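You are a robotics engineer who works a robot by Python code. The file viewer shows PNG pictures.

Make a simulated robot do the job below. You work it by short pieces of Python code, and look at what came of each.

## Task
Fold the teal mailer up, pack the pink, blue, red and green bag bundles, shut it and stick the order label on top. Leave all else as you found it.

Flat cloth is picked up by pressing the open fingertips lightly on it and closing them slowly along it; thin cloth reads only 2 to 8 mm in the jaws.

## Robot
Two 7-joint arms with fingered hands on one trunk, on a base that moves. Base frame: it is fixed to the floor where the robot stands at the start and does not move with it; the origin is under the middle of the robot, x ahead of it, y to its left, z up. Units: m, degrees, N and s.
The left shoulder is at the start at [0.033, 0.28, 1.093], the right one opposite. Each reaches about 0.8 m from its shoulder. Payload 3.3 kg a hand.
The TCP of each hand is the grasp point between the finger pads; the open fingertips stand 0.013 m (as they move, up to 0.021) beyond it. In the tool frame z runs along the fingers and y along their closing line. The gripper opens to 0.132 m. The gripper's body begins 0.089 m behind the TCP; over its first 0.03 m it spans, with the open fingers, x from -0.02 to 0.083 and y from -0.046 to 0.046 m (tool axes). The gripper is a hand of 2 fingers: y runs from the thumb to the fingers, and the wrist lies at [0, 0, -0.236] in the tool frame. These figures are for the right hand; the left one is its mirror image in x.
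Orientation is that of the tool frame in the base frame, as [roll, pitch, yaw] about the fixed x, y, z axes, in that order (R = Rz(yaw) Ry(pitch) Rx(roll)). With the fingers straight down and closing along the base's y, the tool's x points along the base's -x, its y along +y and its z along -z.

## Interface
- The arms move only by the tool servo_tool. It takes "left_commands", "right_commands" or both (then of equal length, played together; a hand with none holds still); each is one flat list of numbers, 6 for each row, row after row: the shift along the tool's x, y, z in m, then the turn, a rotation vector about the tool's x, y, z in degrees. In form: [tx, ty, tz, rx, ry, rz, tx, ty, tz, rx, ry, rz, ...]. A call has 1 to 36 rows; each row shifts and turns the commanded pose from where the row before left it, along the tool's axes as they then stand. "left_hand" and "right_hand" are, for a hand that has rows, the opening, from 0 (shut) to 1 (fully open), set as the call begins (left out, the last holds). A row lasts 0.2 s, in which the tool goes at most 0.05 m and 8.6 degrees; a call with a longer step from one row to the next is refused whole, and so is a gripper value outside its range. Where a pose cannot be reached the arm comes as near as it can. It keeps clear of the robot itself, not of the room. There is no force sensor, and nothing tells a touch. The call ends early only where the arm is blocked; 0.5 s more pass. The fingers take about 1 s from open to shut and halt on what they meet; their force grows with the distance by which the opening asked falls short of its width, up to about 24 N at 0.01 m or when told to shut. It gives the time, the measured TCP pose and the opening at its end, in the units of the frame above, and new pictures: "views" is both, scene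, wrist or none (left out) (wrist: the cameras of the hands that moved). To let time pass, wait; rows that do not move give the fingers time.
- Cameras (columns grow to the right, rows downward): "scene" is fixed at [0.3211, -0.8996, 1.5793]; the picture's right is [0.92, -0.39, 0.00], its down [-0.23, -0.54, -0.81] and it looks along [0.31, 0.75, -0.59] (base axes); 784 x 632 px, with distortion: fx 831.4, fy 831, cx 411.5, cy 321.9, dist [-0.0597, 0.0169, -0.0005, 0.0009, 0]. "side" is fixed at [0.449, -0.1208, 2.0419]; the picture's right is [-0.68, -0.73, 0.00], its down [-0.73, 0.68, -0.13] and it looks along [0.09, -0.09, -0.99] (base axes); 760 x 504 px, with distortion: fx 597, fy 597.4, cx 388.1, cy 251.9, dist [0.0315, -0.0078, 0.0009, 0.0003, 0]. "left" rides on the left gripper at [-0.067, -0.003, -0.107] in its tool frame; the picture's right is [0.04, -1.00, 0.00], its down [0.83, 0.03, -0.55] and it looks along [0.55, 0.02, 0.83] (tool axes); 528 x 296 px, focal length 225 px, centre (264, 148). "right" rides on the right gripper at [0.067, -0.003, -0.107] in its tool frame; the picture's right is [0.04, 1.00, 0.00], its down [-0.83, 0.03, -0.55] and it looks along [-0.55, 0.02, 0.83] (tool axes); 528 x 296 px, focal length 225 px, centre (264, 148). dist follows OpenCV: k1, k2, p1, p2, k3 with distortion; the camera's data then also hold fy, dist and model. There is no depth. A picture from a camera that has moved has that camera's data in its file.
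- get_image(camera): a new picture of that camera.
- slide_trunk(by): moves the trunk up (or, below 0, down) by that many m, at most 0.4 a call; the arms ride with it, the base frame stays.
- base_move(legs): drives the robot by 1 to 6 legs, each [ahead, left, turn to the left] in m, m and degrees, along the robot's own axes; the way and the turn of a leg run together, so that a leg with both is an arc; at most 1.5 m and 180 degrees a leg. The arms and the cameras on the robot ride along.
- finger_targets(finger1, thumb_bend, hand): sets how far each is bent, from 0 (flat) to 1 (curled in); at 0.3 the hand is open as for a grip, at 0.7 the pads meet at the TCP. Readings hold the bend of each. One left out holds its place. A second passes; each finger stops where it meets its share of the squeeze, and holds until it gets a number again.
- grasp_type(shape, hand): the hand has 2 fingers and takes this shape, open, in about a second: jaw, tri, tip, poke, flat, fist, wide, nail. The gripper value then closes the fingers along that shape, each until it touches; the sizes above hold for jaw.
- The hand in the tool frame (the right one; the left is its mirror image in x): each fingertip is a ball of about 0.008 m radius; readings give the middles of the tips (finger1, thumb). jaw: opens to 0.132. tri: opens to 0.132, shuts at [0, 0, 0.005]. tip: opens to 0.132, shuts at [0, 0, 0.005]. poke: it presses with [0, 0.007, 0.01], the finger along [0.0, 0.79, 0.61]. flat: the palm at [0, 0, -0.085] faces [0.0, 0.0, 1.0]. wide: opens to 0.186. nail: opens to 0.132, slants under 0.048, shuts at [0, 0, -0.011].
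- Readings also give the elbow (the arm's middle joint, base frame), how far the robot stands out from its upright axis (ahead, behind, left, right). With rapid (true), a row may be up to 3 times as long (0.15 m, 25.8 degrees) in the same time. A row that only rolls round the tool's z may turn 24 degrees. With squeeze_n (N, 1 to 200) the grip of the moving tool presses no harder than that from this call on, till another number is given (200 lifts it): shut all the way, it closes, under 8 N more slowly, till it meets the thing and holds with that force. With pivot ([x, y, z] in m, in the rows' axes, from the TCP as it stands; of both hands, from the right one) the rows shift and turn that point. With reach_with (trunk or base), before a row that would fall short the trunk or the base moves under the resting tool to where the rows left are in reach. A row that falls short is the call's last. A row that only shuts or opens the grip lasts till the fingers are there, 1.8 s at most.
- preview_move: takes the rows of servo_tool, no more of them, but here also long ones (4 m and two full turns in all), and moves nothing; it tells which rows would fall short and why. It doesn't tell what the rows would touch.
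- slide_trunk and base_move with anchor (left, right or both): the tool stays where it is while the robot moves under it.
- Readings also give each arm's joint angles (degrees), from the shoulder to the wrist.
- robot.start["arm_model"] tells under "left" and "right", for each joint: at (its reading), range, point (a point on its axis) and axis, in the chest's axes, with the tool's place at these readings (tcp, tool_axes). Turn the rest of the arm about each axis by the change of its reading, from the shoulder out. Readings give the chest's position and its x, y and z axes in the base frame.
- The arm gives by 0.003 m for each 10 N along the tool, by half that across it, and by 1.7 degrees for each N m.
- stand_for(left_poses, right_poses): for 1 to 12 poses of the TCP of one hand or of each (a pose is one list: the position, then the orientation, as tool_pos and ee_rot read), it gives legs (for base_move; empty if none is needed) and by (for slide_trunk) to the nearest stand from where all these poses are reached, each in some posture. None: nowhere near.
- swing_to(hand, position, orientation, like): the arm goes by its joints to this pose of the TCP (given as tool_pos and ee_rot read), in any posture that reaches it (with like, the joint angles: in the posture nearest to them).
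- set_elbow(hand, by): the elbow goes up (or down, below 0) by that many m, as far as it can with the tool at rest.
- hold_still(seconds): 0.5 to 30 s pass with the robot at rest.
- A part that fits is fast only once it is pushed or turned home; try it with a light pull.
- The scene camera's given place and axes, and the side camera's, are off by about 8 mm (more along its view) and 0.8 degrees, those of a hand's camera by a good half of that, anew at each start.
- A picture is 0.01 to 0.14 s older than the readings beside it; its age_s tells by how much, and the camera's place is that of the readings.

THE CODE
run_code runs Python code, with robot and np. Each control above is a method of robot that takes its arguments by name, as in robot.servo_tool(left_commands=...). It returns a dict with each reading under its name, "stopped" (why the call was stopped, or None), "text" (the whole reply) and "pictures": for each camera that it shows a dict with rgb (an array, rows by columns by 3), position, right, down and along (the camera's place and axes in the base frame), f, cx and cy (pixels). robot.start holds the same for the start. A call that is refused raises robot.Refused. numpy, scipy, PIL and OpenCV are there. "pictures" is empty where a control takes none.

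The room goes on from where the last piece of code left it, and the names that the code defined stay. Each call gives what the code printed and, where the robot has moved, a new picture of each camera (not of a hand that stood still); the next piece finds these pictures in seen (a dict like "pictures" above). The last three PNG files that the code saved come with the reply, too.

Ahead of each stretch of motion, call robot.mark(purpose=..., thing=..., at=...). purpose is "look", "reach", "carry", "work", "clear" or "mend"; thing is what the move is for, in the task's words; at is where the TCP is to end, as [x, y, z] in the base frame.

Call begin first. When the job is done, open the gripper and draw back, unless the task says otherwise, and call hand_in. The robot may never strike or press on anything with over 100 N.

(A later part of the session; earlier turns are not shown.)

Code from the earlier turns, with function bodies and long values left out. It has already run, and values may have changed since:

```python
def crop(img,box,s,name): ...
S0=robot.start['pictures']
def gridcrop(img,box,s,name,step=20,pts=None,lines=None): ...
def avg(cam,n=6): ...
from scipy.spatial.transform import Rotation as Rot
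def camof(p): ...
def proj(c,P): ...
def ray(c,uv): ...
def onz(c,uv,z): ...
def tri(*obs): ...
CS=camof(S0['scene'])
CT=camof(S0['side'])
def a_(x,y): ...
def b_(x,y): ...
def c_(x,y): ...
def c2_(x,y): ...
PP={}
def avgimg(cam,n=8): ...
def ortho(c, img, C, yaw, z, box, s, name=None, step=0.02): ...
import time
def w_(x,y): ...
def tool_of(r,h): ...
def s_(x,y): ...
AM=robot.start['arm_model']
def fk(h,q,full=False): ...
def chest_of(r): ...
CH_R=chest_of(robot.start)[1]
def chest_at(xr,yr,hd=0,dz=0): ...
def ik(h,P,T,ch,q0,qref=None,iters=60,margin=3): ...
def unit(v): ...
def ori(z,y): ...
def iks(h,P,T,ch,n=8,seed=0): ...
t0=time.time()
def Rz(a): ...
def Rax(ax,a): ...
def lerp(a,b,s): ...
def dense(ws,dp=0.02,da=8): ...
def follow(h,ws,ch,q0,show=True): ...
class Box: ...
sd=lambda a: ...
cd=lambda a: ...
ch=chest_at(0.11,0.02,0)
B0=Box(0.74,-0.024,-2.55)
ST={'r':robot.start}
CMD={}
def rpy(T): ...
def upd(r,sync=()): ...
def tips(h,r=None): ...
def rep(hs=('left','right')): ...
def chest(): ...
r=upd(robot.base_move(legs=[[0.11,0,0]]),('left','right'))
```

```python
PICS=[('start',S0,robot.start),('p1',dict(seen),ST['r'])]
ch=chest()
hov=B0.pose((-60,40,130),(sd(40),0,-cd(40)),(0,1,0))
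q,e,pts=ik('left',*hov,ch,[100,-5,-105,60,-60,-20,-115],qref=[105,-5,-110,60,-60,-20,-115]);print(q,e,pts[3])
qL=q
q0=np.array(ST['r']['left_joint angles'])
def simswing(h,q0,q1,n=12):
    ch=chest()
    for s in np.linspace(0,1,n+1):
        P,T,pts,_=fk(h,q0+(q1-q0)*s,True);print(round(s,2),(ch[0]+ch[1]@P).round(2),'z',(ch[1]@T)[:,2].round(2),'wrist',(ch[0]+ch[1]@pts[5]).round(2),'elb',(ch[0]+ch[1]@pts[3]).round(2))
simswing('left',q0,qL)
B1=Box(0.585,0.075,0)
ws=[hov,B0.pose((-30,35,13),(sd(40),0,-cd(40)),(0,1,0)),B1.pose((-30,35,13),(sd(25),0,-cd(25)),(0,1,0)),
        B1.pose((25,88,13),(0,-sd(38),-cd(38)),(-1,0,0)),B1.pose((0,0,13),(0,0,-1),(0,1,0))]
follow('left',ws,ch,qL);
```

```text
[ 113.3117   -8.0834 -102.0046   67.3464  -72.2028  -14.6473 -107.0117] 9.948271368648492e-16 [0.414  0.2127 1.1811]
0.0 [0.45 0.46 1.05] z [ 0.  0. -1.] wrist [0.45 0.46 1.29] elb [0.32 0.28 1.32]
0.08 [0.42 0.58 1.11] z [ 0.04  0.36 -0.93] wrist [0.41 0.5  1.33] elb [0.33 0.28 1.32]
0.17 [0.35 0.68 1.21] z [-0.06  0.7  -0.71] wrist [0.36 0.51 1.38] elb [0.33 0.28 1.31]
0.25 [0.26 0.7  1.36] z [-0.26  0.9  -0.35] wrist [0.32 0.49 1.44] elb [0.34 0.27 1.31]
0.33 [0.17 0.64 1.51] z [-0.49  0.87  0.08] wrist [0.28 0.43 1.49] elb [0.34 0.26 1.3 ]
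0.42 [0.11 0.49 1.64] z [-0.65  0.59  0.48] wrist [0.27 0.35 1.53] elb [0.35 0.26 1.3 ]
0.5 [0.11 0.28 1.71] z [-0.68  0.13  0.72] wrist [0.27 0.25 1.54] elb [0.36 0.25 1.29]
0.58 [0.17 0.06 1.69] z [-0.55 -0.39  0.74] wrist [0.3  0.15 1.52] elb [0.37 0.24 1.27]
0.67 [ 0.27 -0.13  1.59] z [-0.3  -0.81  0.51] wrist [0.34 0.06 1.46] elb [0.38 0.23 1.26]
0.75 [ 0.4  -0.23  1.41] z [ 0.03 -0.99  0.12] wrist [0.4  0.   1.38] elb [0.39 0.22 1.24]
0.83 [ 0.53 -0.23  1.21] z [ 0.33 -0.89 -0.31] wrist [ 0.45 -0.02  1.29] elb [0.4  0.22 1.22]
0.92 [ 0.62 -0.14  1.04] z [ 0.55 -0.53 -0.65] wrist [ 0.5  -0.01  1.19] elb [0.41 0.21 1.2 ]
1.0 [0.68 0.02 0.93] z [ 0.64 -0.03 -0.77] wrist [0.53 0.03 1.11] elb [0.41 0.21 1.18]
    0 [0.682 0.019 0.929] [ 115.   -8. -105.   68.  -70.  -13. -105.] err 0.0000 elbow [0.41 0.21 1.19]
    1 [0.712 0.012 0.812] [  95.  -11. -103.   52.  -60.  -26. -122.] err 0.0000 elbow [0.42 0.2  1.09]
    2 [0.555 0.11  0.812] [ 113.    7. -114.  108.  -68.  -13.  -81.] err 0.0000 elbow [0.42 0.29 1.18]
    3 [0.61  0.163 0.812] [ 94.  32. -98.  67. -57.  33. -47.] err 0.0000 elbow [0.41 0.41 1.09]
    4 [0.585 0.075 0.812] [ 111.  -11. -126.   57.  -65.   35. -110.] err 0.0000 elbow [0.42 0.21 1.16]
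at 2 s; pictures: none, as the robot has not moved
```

```python
def rows_of(start,poses):
    out=[];p,R=start
    for P,T in poses:
        out+=list(R.T@(P-p))+list(np.degrees(Rot.from_matrix(R.T@T).as_rotvec()));p,R=P,T
    return [float(x) for x in out]
def prev(left=None,right=None):
    kw={}
    if left: kw['left_commands']=rows_of(CMD['left'],left)
    if right: kw['right_commands']=rows_of(CMD['right'],right)
    r=robot.preview_move(**kw);print(r['text']);return r
r=prev(left=ws);print(r.keys())
```

```text
left hand would fall short: row 1, 2, 3, 4, 5 (row 1: the arm would meet the robot's body; short by 0.327 m and 26.0 degrees; another posture of the arm reaches the last pose; with reach_with the robot looks for a place from which the rows are in reach)
left fingertips at the last pose, as now bent (base frame): [[0.583, 0.15, 0.809], [0.583, 0.001, 0.809]]
dict_keys(['stopped', 'text', 'left hand would fall short', 'left fingertips at the last pose, as now bent (base frame)', 'pictures'])
at 2 s; pictures: scene, side
```

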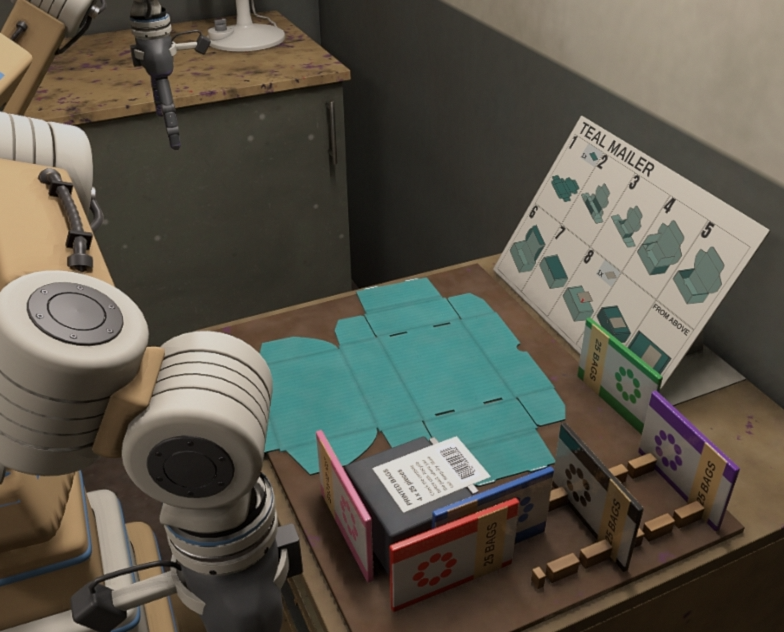

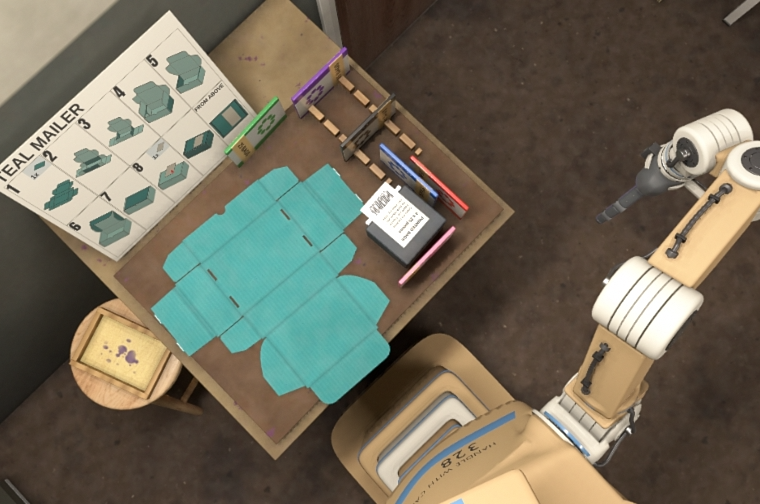

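```python
hov=B0.pose((-75,100,150),(sd(40),0,-cd(40)),(0,1,0))
qL,e,pts=ik('left',*hov,chest(),[110,5,-105,75,-60,-20,-105],qref=[110,8,-105,75,-60,-20,-105]);print(qL,e)
def swing(h,pose,like=None):
    kw=dict(hand=h,position=[float(x) for x in pose[0]],orientation=rpy(pose[1]))
    if like is not None: kw['like']=[float(x) for x in like]
    r=upd(robot.swing_to(**kw));CMD[h]=(np.array(pose[0]),np.array(pose[1]));return r
robot.mark(purpose='reach',thing='teal mailer',at=hov[0].tolist())
try:
    r=swing('left',hov,qL);print(r['text']);rep()
except robot.Refused as e: print('REF',e)
```

```text
[ 118.1494    4.5338 -102.6002   84.728   -73.112   -13.7829 -102.3811] 3.0056691296402173e-16
REF it found no way there; nothing moved
at 2 s; pictures: scene, side
```

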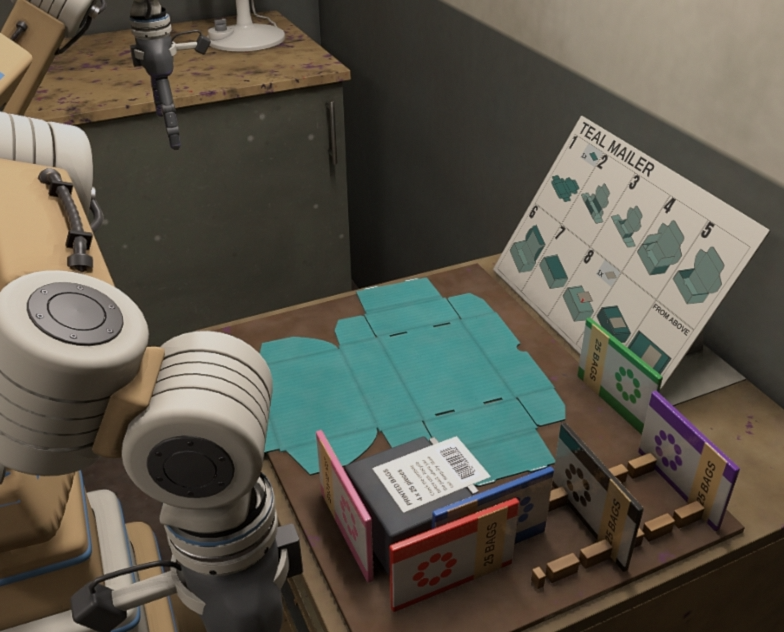

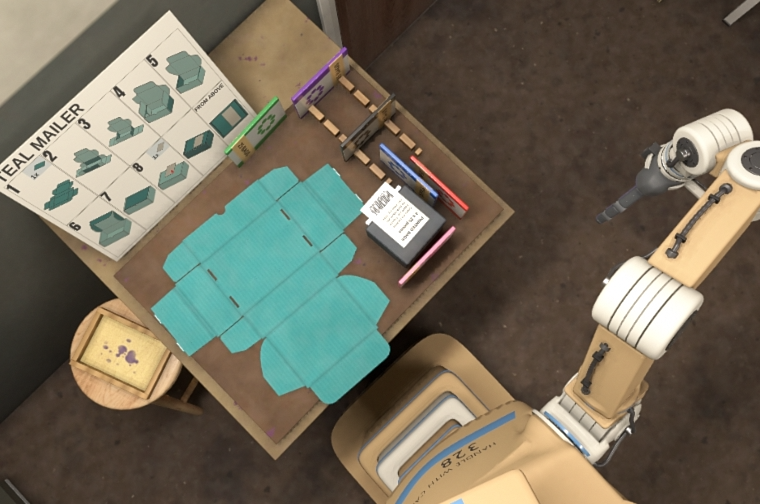

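```python
def rod(a,th):
    K=np.array([[0,-a[2],a[1]],[a[2],0,-a[0]],[-a[1],a[0],0]]);return np.eye(3)+np.sin(th)*K+(1-np.cos(th))*K@K
_M={h:dict(ax=[unit(a) for a in AM[h]['axis']],pt=np.array(AM[h]['point']),at=np.array(AM[h]['at']),tcp=np.array(AM[h]['tcp']),T=Rot.from_matrix(np.array(AM[h]['tool_axes']).T).as_matrix()) for h in ('left','right')}
def fk(h,q,full=False):
    m=_M[h];R=np.eye(3);t=np.zeros(3);pts=np.empty((7,3));axs=np.empty((7,3));d=np.radians(np.array(q)-m['at'])
    for i in range(7):
        a=m['ax'][i];p=m['pt'][i];pts[i]=R@p+t;axs[i]=R@a;Ri=rod(a,d[i]);t=R@(p-Ri@p)+t;R=R@Ri
    P=R@m['tcp']+t;T=R@m['T']
    return (P,T,pts,axs) if full else (P,T)
def wpath(h,qa,qb,n=10):
    cp,cR=chest();return np.array([cp+cR@fk(h,qa+(qb-qa)*s)[0] for s in np.linspace(0,1,n+1)])
def segdev(Ps):
    a,b=Ps[0],Ps[-1];d=b-a;s=np.clip((Ps-a)@d/(d@d),0,1);return np.linalg.norm(Ps-a-s[:,None]*d,axis=1).max(),min(a[2],b[2])-Ps[:,2].min()
from scipy.optimize import minimize
def via(h,q0,q1,zmin,guess):
    sg=np.array(AM[h]['range'])
    def cost(qm):
        A=wpath(h,q0,qm);B=wpath(h,qm,q1);c=0
        for Ps in (A,B):
            d,s=segdev(Ps);c+=np.linalg.norm(np.diff(Ps,axis=0),axis=1).sum()+20*max(0,d-0.17)+20*max(0,s-0.03)+20*max(0,zmin-Ps[:,2].min())
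        return c+0.02*max(0,5-qm[1])
    best=None
    for g in guess:
        r=minimize(cost,g,method='Powell',bounds=[(a+8,b-8) for a,b in sg],options=dict(maxiter=6,xtol=0.5,ftol=1e-3))
        if best is None or r.fun<best.fun:best=r
    return best.x,best.fun
q0=np.array(ST['r']['left_joint angles'])
qm,c=via('left',q0,qL,0.93,[[100,10,0,20,0,-90,-90],[110,10,20,15,30,-90,-90]]);qm[6]=-90;print(qm,c)
print(segdev(wpath('left',q0,qm)),segdev(wpath('left',qm,qL)))
simswing('left',q0,qm,6);simswing('left',qm,qL,6)
```

```text
[ 124.0049   13.7997   74.7365   12.7533   75.7131 -106.8881  -90.    ] 4.705718711814371
(np.float64(0.20290740900166754), np.float64(0.0)) (np.float64(0.267348613117845), np.float64(0.0))
0.0 [0.45 0.46 1.05] z [ 0.  0. -1.] wrist [0.45 0.46 1.29] elb [0.32 0.28 1.32]
0.17 [0.57 0.5  1.1 ] z [ 0.43  0.09 -0.9 ] wrist [0.47 0.48 1.31] elb [0.34 0.3  1.31]
0.33 [0.67 0.5  1.17] z [ 0.76  0.06 -0.64] wrist [0.49 0.49 1.32] elb [0.35 0.31 1.3 ]
0.5 [0.73 0.46 1.25] z [ 0.93 -0.12 -0.35] wrist [0.51 0.49 1.33] elb [0.36 0.33 1.28]
0.67 [0.75 0.39 1.3 ] z [ 0.9  -0.42 -0.1 ] wrist [0.54 0.48 1.33] elb [0.37 0.35 1.27]
0.83 [0.72 0.3  1.33] z [ 0.68 -0.73  0.08] wrist [0.56 0.48 1.31] elb [0.37 0.36 1.25]
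1.0 [0.66 0.25 1.34] z [ 0.31 -0.93  0.21] wrist [0.58 0.47 1.29] elb [0.38 0.38 1.24]
0.0 [0.66 0.25 1.34] z [ 0.31 -0.93  0.21] wrist [0.58 0.47 1.29] elb [0.38 0.38 1.24]
0.17 [0.74 0.37 1.29] z [ 0.78 -0.56 -0.29] wrist [0.55 0.5  1.36] elb [0.38 0.36 1.25]
0.33 [0.74 0.47 1.41] z [ 0.97  0.07 -0.21] wrist [0.51 0.45 1.46] elb [0.38 0.34 1.25]
0.5 [0.71 0.36 1.56] z [0.94 0.22 0.27] wrist [0.49 0.31 1.5 ] elb [0.39 0.32 1.25]
0.67 [0.7  0.1  1.53] z [ 0.89 -0.23  0.4 ] wrist [0.49 0.15 1.44] elb [0.4  0.3  1.24]
0.83 [ 0.71 -0.05  1.25] z [ 0.85 -0.51 -0.15] wrist [0.51 0.07 1.29] elb [0.4  0.28 1.22]
1.0 [0.67 0.08 0.95] z [ 0.64 -0.03 -0.77] wrist [0.52 0.09 1.13] elb [0.41 0.28 1.21]
at 2 s; pictures: none, as the robot has not moved
```

```python
from scipy.optimize import differential_evolution
def via(h,q0,q1,zmin,extra=None,seed=0,it=25):
    def cost(x):
        qm=np.r_[x,(q0[6]+q1[6])/2]
        A=wpath(h,q0,qm,7);B=wpath(h,qm,q1,7);c=0
        for Ps in (A,B):
            d,s=segdev(Ps);c+=np.linalg.norm(np.diff(Ps,axis=0),axis=1).sum()+20*max(0,d-0.17)+20*max(0,s-0.03)+20*max(0,zmin-Ps[:,2].min())
            if extra: c+=extra(Ps)
        return c
    r=differential_evolution(cost,[(20,150),(3,70),(-100,100),(8,100),(-70,70),(-100,100)],maxiter=it,popsize=10,seed=seed,polish=False)
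    return np.r_[r.x,(q0[6]+q1[6])/2],r.fun
t0=time.time()
qm,c=via('left',q0,qL,0.93,it=40);print(qm,c,time.time()-t0)
print(segdev(wpath('left',q0,qm)),segdev(wpath('left',qm,qL)))
simswing('left',q0,qm,6);simswing('left',qm,qL,6)
```

```text
[ 21.3973  54.2962  55.4629  10.3251 -69.4237  92.2917 -91.2406] 1.6284393110725868 11.165531158447266
(np.float64(0.11791738002901647), np.float64(0.026468942947215135)) (np.float64(0.16180708947461062), np.float64(0.011391067716100656))
0.0 [0.45 0.46 1.05] z [ 0.  0. -1.] wrist [0.45 0.46 1.29] elb [0.32 0.28 1.32]
0.17 [0.39 0.64 1.01] z [-0.42  0.35 -0.83] wrist [0.49 0.55 1.21] elb [0.39 0.33 1.24]
0.33 [0.32 0.75 1.05] z [-0.77  0.54 -0.35] wrist [0.5  0.63 1.13] elb [0.41 0.38 1.15]
0.5 [0.31 0.8  1.12] z [-0.81  0.54  0.25] wrist [0.5  0.68 1.06] elb [0.4  0.43 1.05]
0.67 [0.35 0.8  1.15] z [-0.55  0.43  0.71] wrist [0.48 0.7  0.98] elb [0.34 0.47 0.98]
0.83 [0.38 0.78 1.11] z [-0.15  0.34  0.93] wrist [0.42 0.7  0.89] elb [0.27 0.5  0.95]
1.0 [0.37 0.77 1.04] z [0.26 0.33 0.91] wrist [0.31 0.7  0.82] elb [0.21 0.53 0.95]
0.0 [0.37 0.77 1.04] z [0.26 0.33 0.91] wrist [0.31 0.7  0.82] elb [0.21 0.53 0.95]
0.17 [0.57 0.62 1.04] z [ 0.57 -0.05  0.82] wrist [0.44 0.64 0.85] elb [0.27 0.5  0.95]
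0.33 [0.68 0.4  1.07] z [ 0.54 -0.58  0.61] wrist [0.56 0.53 0.92] elb [0.34 0.46 0.97]
0.5 [0.69 0.17 1.06] z [ 0.28 -0.94  0.17] wrist [0.62 0.39 1.02] elb [0.39 0.41 1.01]
0.67 [0.65 0.03 1.01] z [ 0.11 -0.9  -0.41] wrist [0.62 0.25 1.11] elb [0.42 0.37 1.07]
0.83 [0.63 0.02 0.95] z [ 0.27 -0.5  -0.82] wrist [0.57 0.13 1.14] elb [0.43 0.32 1.14]
1.0 [0.67 0.08 0.95] z [ 0.64 -0.03 -0.77] wrist [0.52 0.09 1.13] elb [0.41 0.28 1.21]
at 2 s; pictures: none, as the robot has not moved
```

```python
def wpath2(h,qa,qb,n=8):
    cp,cR=chest();o=[fk(h,qa+(qb-qa)*s) for s in np.linspace(0,1,n+1)]
    return np.array([cp+cR@a[0] for a in o]),np.array([cR@a[1][:,2] for a in o])
def via(h,q0,q1,zmin,extra=None,seed=0,it=40,dmax=0.19):
    def cost(x):
        qm=np.r_[x,(q0[6]+q1[6])/2];c=0
        for Ps,Z in (wpath2(h,q0,qm),wpath2(h,qm,q1)):
            d,s=segdev(Ps);c+=np.linalg.norm(np.diff(Ps,axis=0),axis=1).sum()+0.3*np.linalg.norm(np.diff(Z,axis=0),axis=1).sum()+20*max(0,d-dmax)+20*max(0,s-0.04)+20*max(0,zmin-Ps[:,2].min())
            if extra: c+=extra(Ps)
        return c+0.001*(np.abs(qm-q0).sum()+np.abs(qm-q1).sum())
    r=differential_evolution(cost,[(20,150),(3,70),(-100,100),(8,100),(-70,70),(-105,30)],maxiter=it,popsize=10,seed=seed,polish=False)
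    return np.r_[r.x,(q0[6]+q1[6])/2],r.fun
qm,c=via('left',q0,qL,0.92,it=60);print(qm,c)
print(segdev(wpath('left',q0,qm)),segdev(wpath('left',qm,qL)))
simswing('left',q0,qm,6);simswing('left',qm,qL,6)
```

```text
[ 35.1786  58.1493  91.294    8.4132 -69.7755 -17.9506 -91.2406] 4.083202768544657
(np.float64(0.18688746656762514), np.float64(0.0)) (np.float64(0.18836603552146913), np.float64(0.010627909600995689))
0.0 [0.45 0.46 1.05] z [ 0.  0. -1.] wrist [0.45 0.46 1.29] elb [0.32 0.28 1.32]
0.17 [0.49 0.63 0.98] z [-0.05  0.35 -0.94] wrist [0.5  0.55 1.2 ] elb [0.38 0.33 1.25]
0.33 [0.48 0.8  0.95] z [-0.12  0.73 -0.67] wrist [0.51 0.62 1.11] elb [0.41 0.39 1.16]
0.5 [0.48 0.91 0.98] z [-0.05  0.97 -0.24] wrist [0.49 0.69 1.04] elb [0.39 0.44 1.08]
0.67 [0.51 0.95 1.02] z [0.25 0.95 0.17] wrist [0.45 0.72 0.98] elb [0.34 0.48 1.01]
0.83 [0.55 0.9  1.02] z [0.68 0.66 0.32] wrist [0.39 0.74 0.94] elb [0.28 0.51 0.98]
1.0 [0.56 0.78 0.95] z [0.97 0.19 0.13] wrist [0.33 0.74 0.92] elb [0.21 0.54 0.98]
0.0 [0.56 0.78 0.95] z [0.97 0.19 0.13] wrist [0.33 0.74 0.92] elb [0.21 0.54 0.98]
0.17 [0.67 0.67 0.94] z [ 1.   -0.08 -0.02] wrist [0.43 0.69 0.95] elb [0.28 0.52 0.98]
0.33 [0.76 0.51 0.99] z [ 0.92 -0.37 -0.14] wrist [0.54 0.6  1.02] elb [0.34 0.48 1.  ]
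0.5 [0.79 0.32 1.05] z [ 0.77 -0.56 -0.29] wrist [0.61 0.45 1.12] elb [0.39 0.43 1.04]
0.67 [0.76 0.14 1.07] z [ 0.63 -0.59 -0.5 ] wrist [0.61 0.28 1.18] elb [0.42 0.38 1.1 ]
0.83 [0.7  0.04 1.02] z [ 0.58 -0.41 -0.71] wrist [0.56 0.14 1.18] elb [0.43 0.32 1.15]
1.0 [0.67 0.08 0.95] z [ 0.64 -0.03 -0.77] wrist [0.52 0.09 1.13] elb [0.41 0.28 1.21]
at 2 s; pictures: none, as the robot has not moved
```

```python
ok=False
for P,tilt in (([0.76,0.20,0.96],40),([0.80,0.26,0.98],45),([0.83,0.30,1.0],50)):
    hov=(np.array(P),ori([sd(tilt),0,-cd(tilt)],[0,1,0]))
    qL,e,pts=ik('left',*hov,chest(),[105,12,-95,50,-50,-20,-130],qref=[100,12,-90,50,-50,-20,-130]);print(P,qL,e)
    if e>0.001: continue
    robot.mark(purpose='reach',thing='teal mailer',at=P)
    try:
        r=swing('left',hov,qL);print(r['text']);rep();ok=True;break
    except robot.Refused as e: print('REF',e)
```

```text
[0.76, 0.2, 0.96] [ 109.3261   16.6026  -92.8399   62.8426  -70.2328  -16.0413 -136.0329] 8.051838284880188e-16
clock: 9.1
left_tool_pos: [0.7606, 0.2007, 0.9597]
left_ee_rot: [179.9, 39.9, 179.9]
left_finger_gap: 0.1321
left_shape: jaw
left_bend: [0.3, 0.3]
left_fingertips: [[-0.0004, 0.0743, 0.0051], [-0.0002, -0.075, 0.0046]]
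left_joint angles: [109.4, 17.1, -93.0, 63.8, -70.1, -16.2, -135.7]
left_elbow: [0.4186, 0.3382, 1.1701]
right_tool_pos: [0.3423, -0.5724, 1.0719]
right_ee_rot: [179.9, -0.1, -180.0]
right_finger_gap: 0.1317
right_shape: jaw
right_bend: [0.3, 0.3]
right_fingertips: [[0.0001, 0.0738, 0.005], [-0.0004, -0.0735, 0.0045]]
right_joint angles: [159.0, 8.5, 95.2, 90.3, 66.5, 63.8, 69.8]
right_elbow: [0.2655, -0.3511, 1.3545]
trunk travel left (down, up): [-0.375, 0.386]
robot x, y, heading: [0.1079, 0.001, -0.3]
stands out: [0.668, 0.296, 0.404, 0.658]
chest position: [0.1256, -0.0007, 1.0926]
chest axes: [[0.9978, 0.001, -0.0669], [-0.0009, 1.0, 0.0011], [0.0669, -0.001, 0.9978]]
left [0.7606 0.2007 0.9597]  dev mm [ 0.6  0.7 -0.3] deg [ 0.1  0.1 -0. ] gap 0.1321 q [109.4, 17.1, -93.0, 63.8, -70.1, -16.2, -135.7] tips [[-0.0004, 0.0743, 0.0051], [-0.0002, -0.075, 0.0046]]
right [ 0.3423 -0.5724  1.0719]  dev mm [ 0.4 -0.5 -0.3] deg [0. 0. 0.] gap 0.1317 q [159.0, 8.5, 95.2, 90.3, 66.5, 63.8, 69.8] tips [[0.0001, 0.0738, 0.005], [-0.0004, -0.0735, 0.0045]]
at 9 s; pictures: scene, left, side
```

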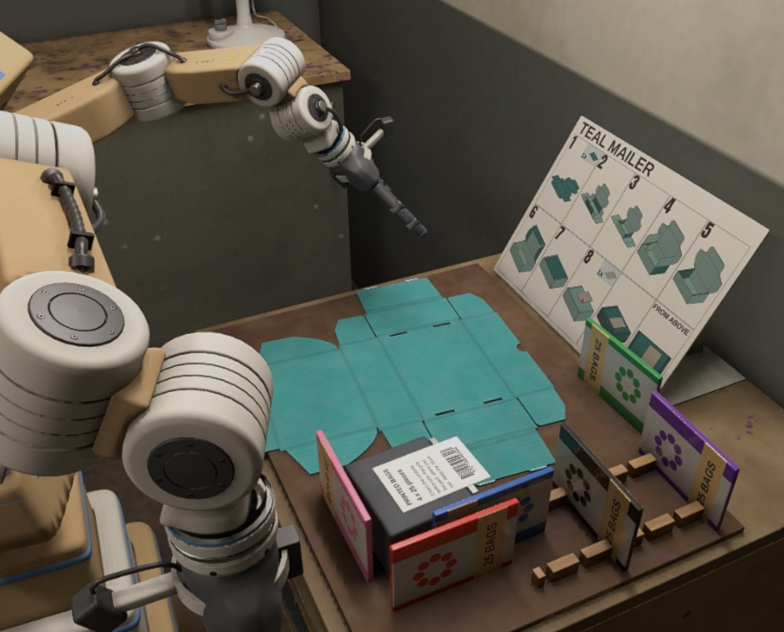

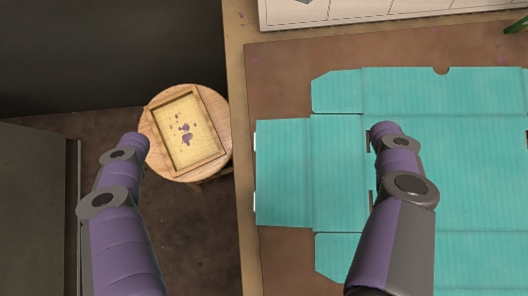

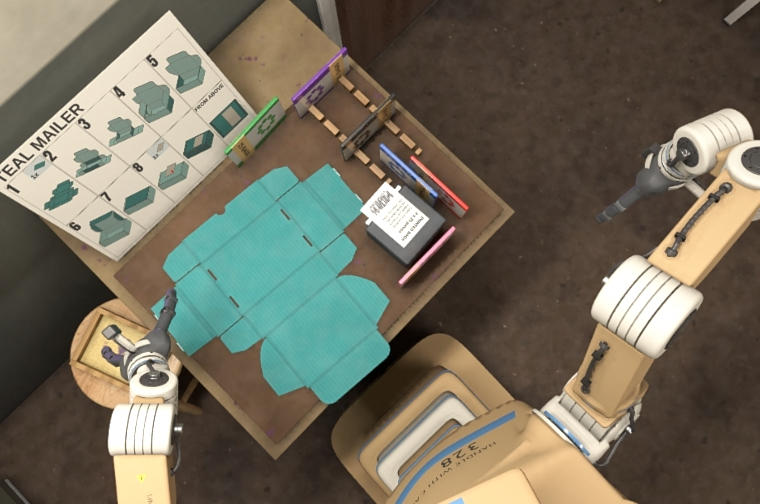

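```python
PICS.append(('p2',dict(seen),ST['r']))
def around(cam,c,img,P,half,s,name,pts=None,lines=None,step=10):
    uv=proj(c,P)[0];box=(int(uv[0]-half),int(uv[1]-half),int(uv[0]+half),int(uv[1]+half))
    gridcrop(img,box,s,name,step=step,pts=pts,lines=lines);return box
tp=tips('left')
print(around('scene',CS,seen['scene']['rgb'],tp.mean(0),35,12,'a.png',pts=proj(CS,tp)),proj(CS,tp))
print(around('side',CT,seen['side']['rgb'],tp.mean(0),55,9,'b.png',pts=proj(CT,tp)),proj(CT,tp))
cl=camof(seen['left'])
gridcrop(seen['left']['rgb'],(200,0,528,296),4,'c.png',pts=proj(cl,np.array([PP[k] for k in ['slotFL','slotBL','cFL','cBL','inLF','inLB','earFL','earBL','slotFR']]+list(tp))))
ws=[B0.pose((-30,40,45),(sd(40),0,-cd(40)),(0,1,0)),B0.pose((-30,40,13),(sd(40),0,-cd(40)),(0,1,0)),B1.pose((-30,40,13),(sd(25),0,-cd(25)),(0,1,0)),
        B1.pose((25,88,13),(0,-sd(38),-cd(38)),(-1,0,0)),B1.pose((0,0,13),(0,0,-1),(0,1,0))]
prev(left=ws);
```

```text
(365, 168, 435, 238) [[383.7431 184.3189]
 [418.7324 224.8175]]
(82, 266, 192, 376) [[105.1659 350.4014]
 [170.0067 293.3556]]
every row is in reach
left fingertips at the last pose, as now bent (base frame): [[0.585, 0.149, 0.807], [0.585, 0.0, 0.807]]
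at 9 s; pictures: scene, side, a.png, b.png, c.png
```

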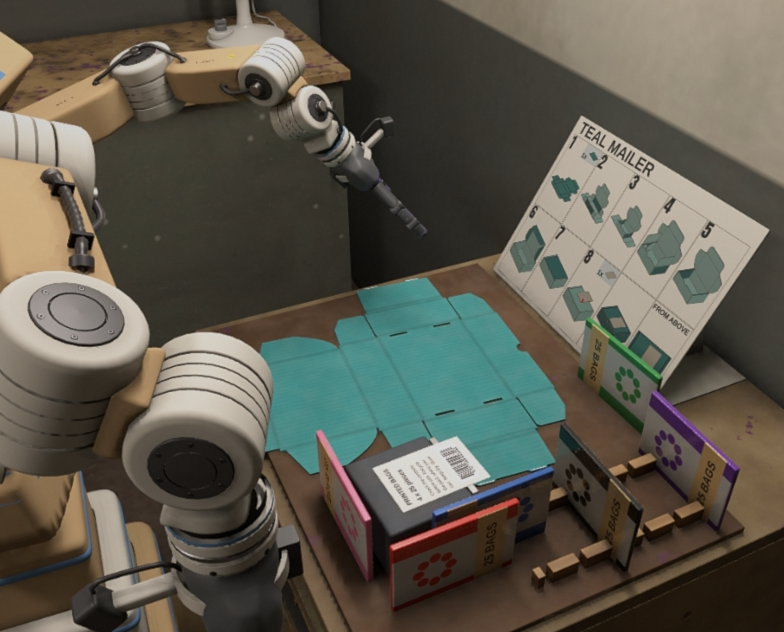

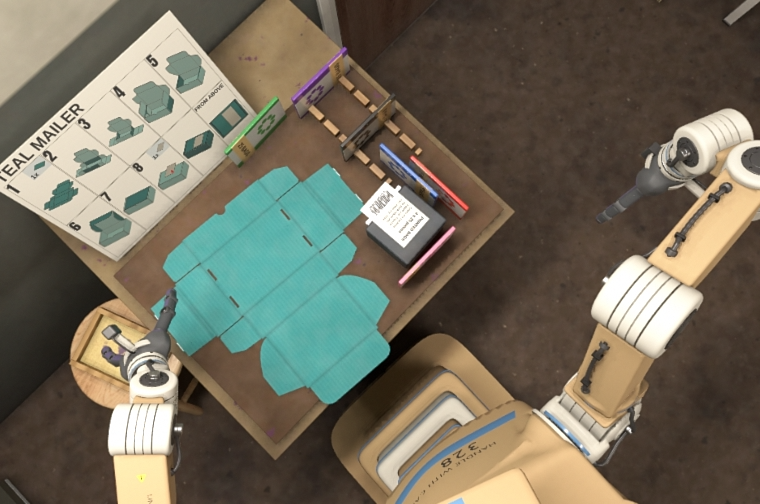

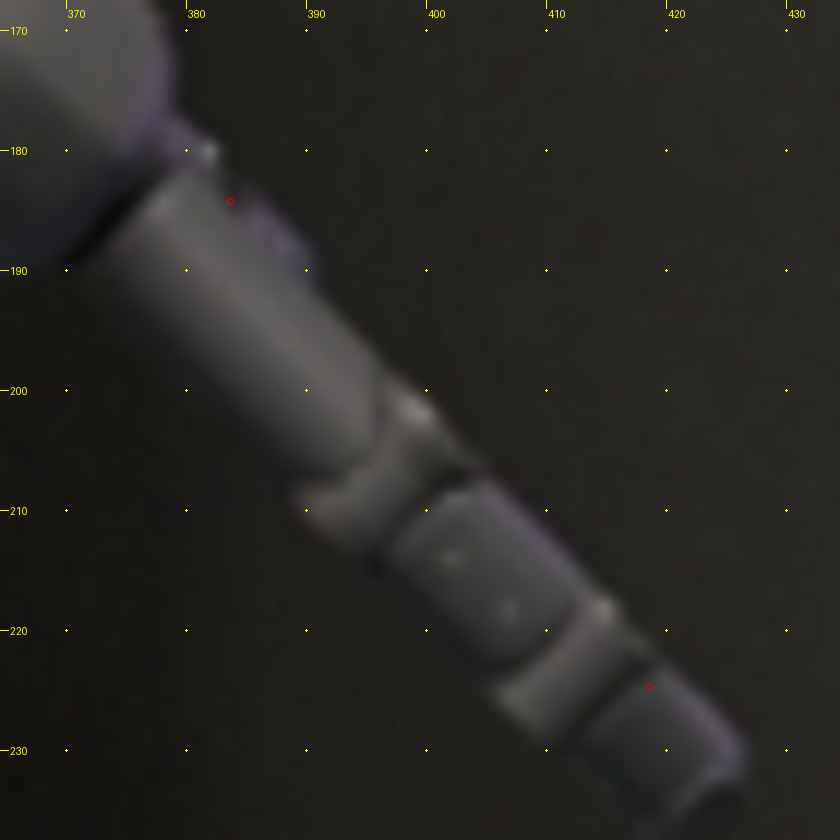

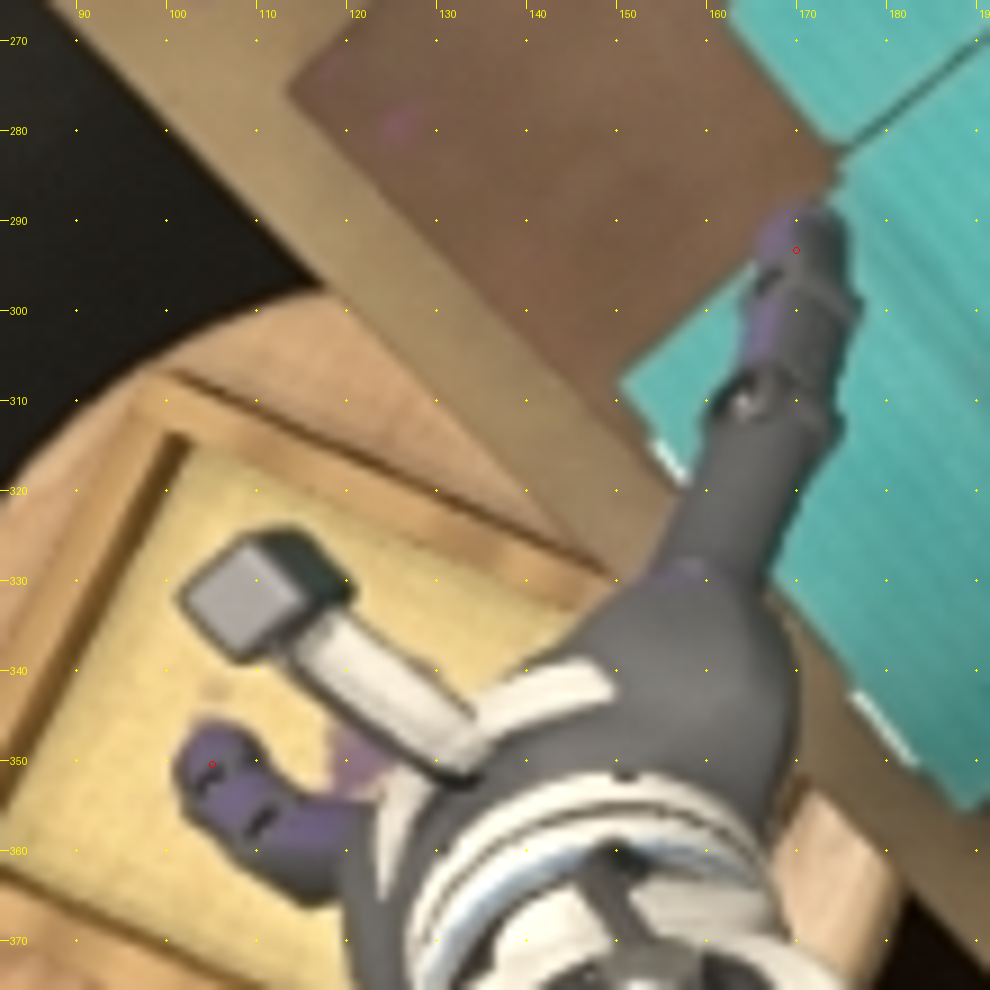

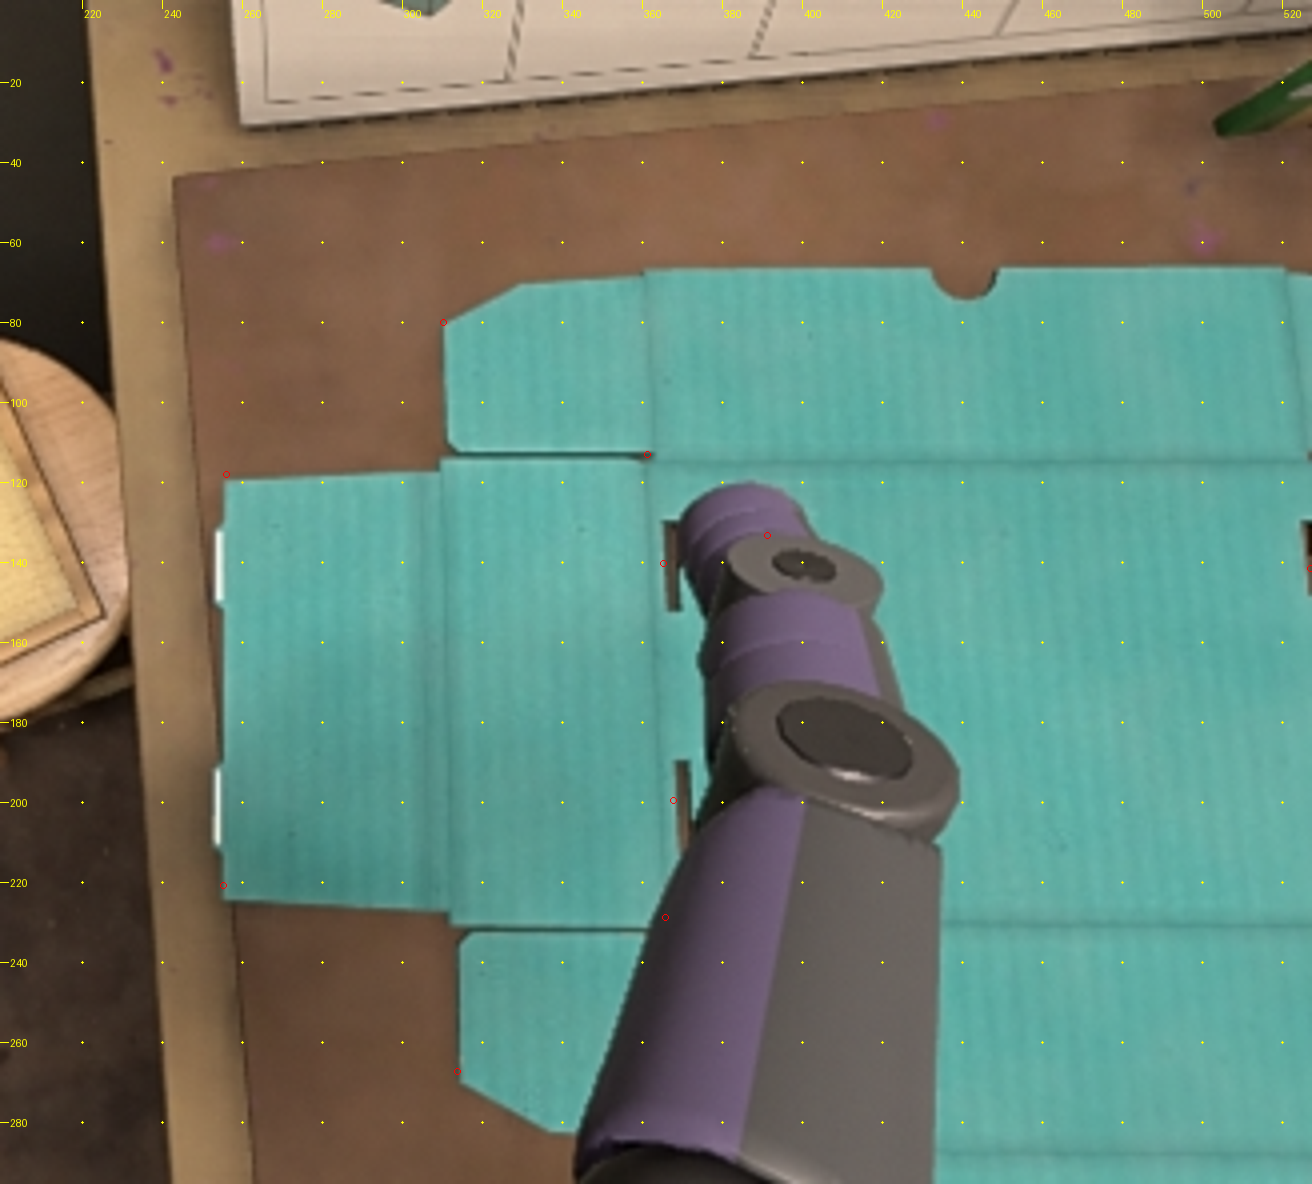

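```python
def seglen(a,b,dp,da): return max(np.linalg.norm(a[0]-b[0])/dp,np.degrees(Rot.from_matrix(a[1].T@b[1]).magnitude())/da)
def resample(paths,dp=0.035,da=7.5,n=None):
    # paths: {hand:[poses]} with equal numbers of waypoints (start included); even rows along them
    K=len(next(iter(paths.values())))
    L=np.array([max(1e-4,max(seglen(p[i],p[i+1],dp[i] if np.ndim(dp) else dp,da) for p in paths.values())) for i in range(K-1)])
    cum=np.r_[0,np.cumsum(L)];n=n or max(1,int(np.ceil(cum[-1]-1e-6)))
    out={h:[] for h in paths}
    for s in np.linspace(0,cum[-1],n+1)[1:]:
        i=min(K-2,np.searchsorted(cum,s,side='right')-1);f=min(1,(s-cum[i])/L[i])
        for h,p in paths.items(): out[h].append(lerp(p[i],p[i+1],f))
    return out
def play(rows,views=None,**kw):
    n=len(next(iter(rows.values())));i=0
    while i<n:
        k=dict(kw) if i==0 else {a:b for a,b in kw.items() if not a.endswith('_hand')}
        for h,ps in rows.items(): k[h+'_commands']=rows_of(CMD[h],ps[i:i+36])
        r=upd(robot.servo_tool(**k))
        for h,ps in rows.items(): CMD[h]=ps[i:i+36][-1]
        extra=[a for a in r if 'short' in a or 'block' in a]
        if r.get('stopped') or extra:
            print(r['text']);return r
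        i+=36
    return r
def go(left=None,right=None,dp=0.035,da=7.5,n=None,hold=0,**kw):
    paths={h:[CMD[h]]+list(w) for h,w in (('left',left),('right',right)) if w}
    rows=resample(paths,dp,da,n)
    for h in rows: rows[h]+=[rows[h][-1]]*hold
    return play(rows,**kw)
def mark(p,t,pose): robot.mark(purpose=p,thing=t,at=[round(float(x),4) for x in pose[0]])
T40=((sd(40),0,-cd(40)),(0,1,0))
w=[B0.pose((-25,65,75),*T40),B0.pose((-30,35,38),*T40)]
mark('reach','teal mailer',B0.pose((-30,35,13),*T40))
r=go(left=w,left_hand=0.8);rep(['left']);print(r['text'])
```

```text
left [0.71   0.0103 0.8375]  dev mm [-1.6 -2.   0.5] deg [0.2 0.2 0.2] gap 0.1045 q [96.4, -10.5, -98.5, 53.4, -64.4, -27.5, -122.0] tips [[0.0001, 0.0595, 0.0062], [0.0008, -0.0603, 0.0047]]
clock: 11.1
left_tool_pos: [0.71, 0.0103, 0.8375]
left_ee_rot: [179.7, 39.8, 177.5]
left_finger_gap: 0.1045
left_shape: jaw
left_bend: [0.38, 0.39]
left_fingertips: [[0.0001, 0.0595, 0.0062], [0.0008, -0.0603, 0.0047]]
left_joint angles: [96.4, -10.5, -98.5, 53.4, -64.4, -27.5, -122.0]
left_elbow: [0.4223, 0.1998, 1.1036]
right_tool_pos: [0.3423, -0.5719, 1.0723]
right_ee_rot: [179.9, -0.1, -180.0]
right_finger_gap: 0.1317
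right_shape: jaw
right_bend: [0.3, 0.3]
right_fingertips: [[0.0001, 0.0738, 0.005], [-0.0004, -0.0735, 0.0045]]
right_joint angles: [159.0, 8.2, 95.2, 90.5, 66.5, 63.8, 69.8]
right_elbow: [0.2637, -0.3494, 1.3499]
left joints allow a turn about the tool's z of: [70.0, -330.0]
trunk travel left (down, up): [-0.375, 0.386]
robot x, y, heading: [0.1079, 0.001, -0.3]
stands out: [0.62, 0.296, 0.339, 0.657]
chest position: [0.1252, -0.0021, 1.0945]
chest axes: [[0.9978, 0.0011, -0.0667], [-0.001, 1.0, 0.0018], [0.0667, -0.0017, 0.9978]]
at 11 s; pictures: scene, left, side
```

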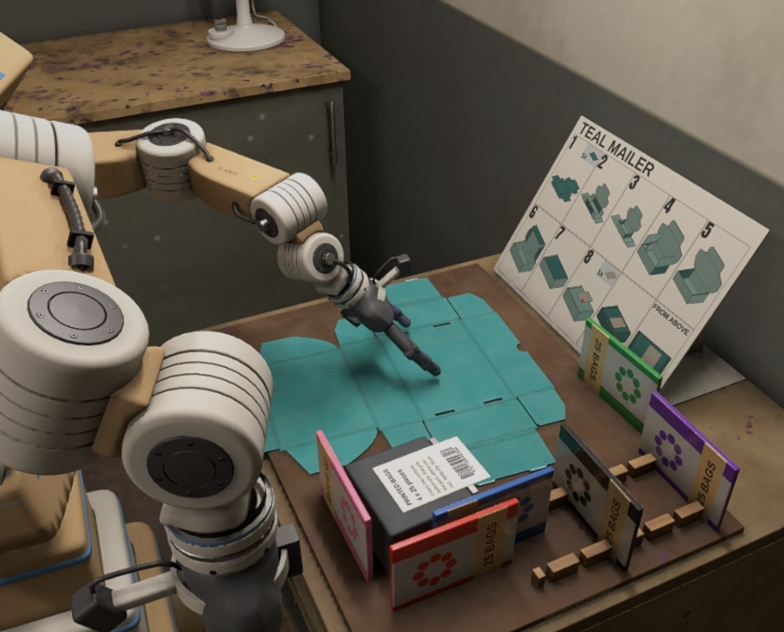

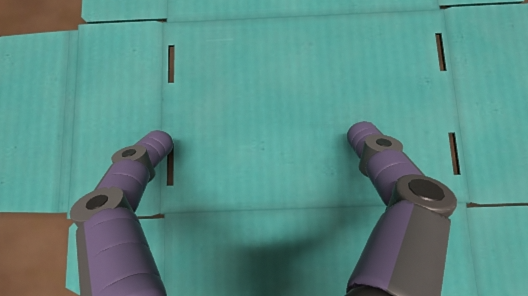

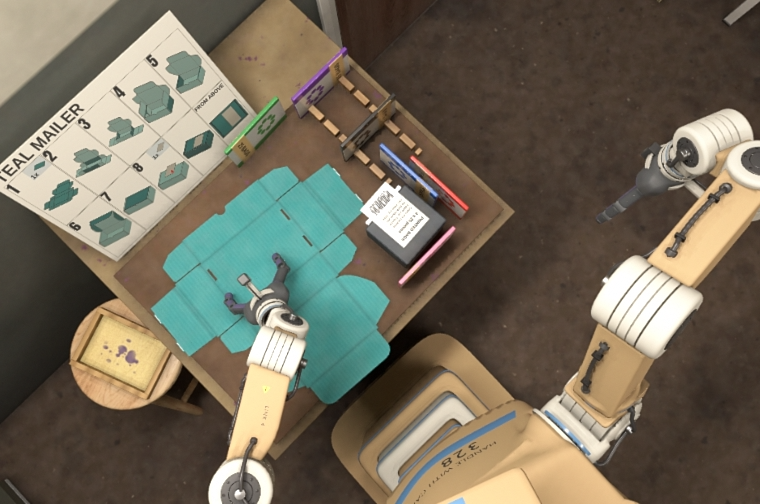

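```python
PICS.append(('p3',dict(seen),ST['r']))
tp=tips('left')
print(around('scene',CS,seen['scene']['rgb'],tp.mean(0),45,11,'a.png',pts=proj(CS,tp)),proj(CS,tp))
print(around('side',CT,seen['side']['rgb'],tp.mean(0),45,11,'b.png',pts=proj(CT,tp)),proj(CT,tp))
cl=camof(seen['left'])
gridcrop(seen['left']['rgb'],(0,0,528,296),3,'c.png',pts=proj(cl,np.array([PP[k] for k in ['slotFL','slotBL','cFL','cBL','slotBR','cFR','cBR','slotFR']]+list(tp))))
```

```text
(372, 293, 462, 383) [[404.4385 317.0503]
 [432.0965 362.4854]]
(207, 231, 297, 321) [[228.8429 295.0524]
 [275.4236 257.1862]]
at 11 s; pictures: a.png, b.png, c.png
```

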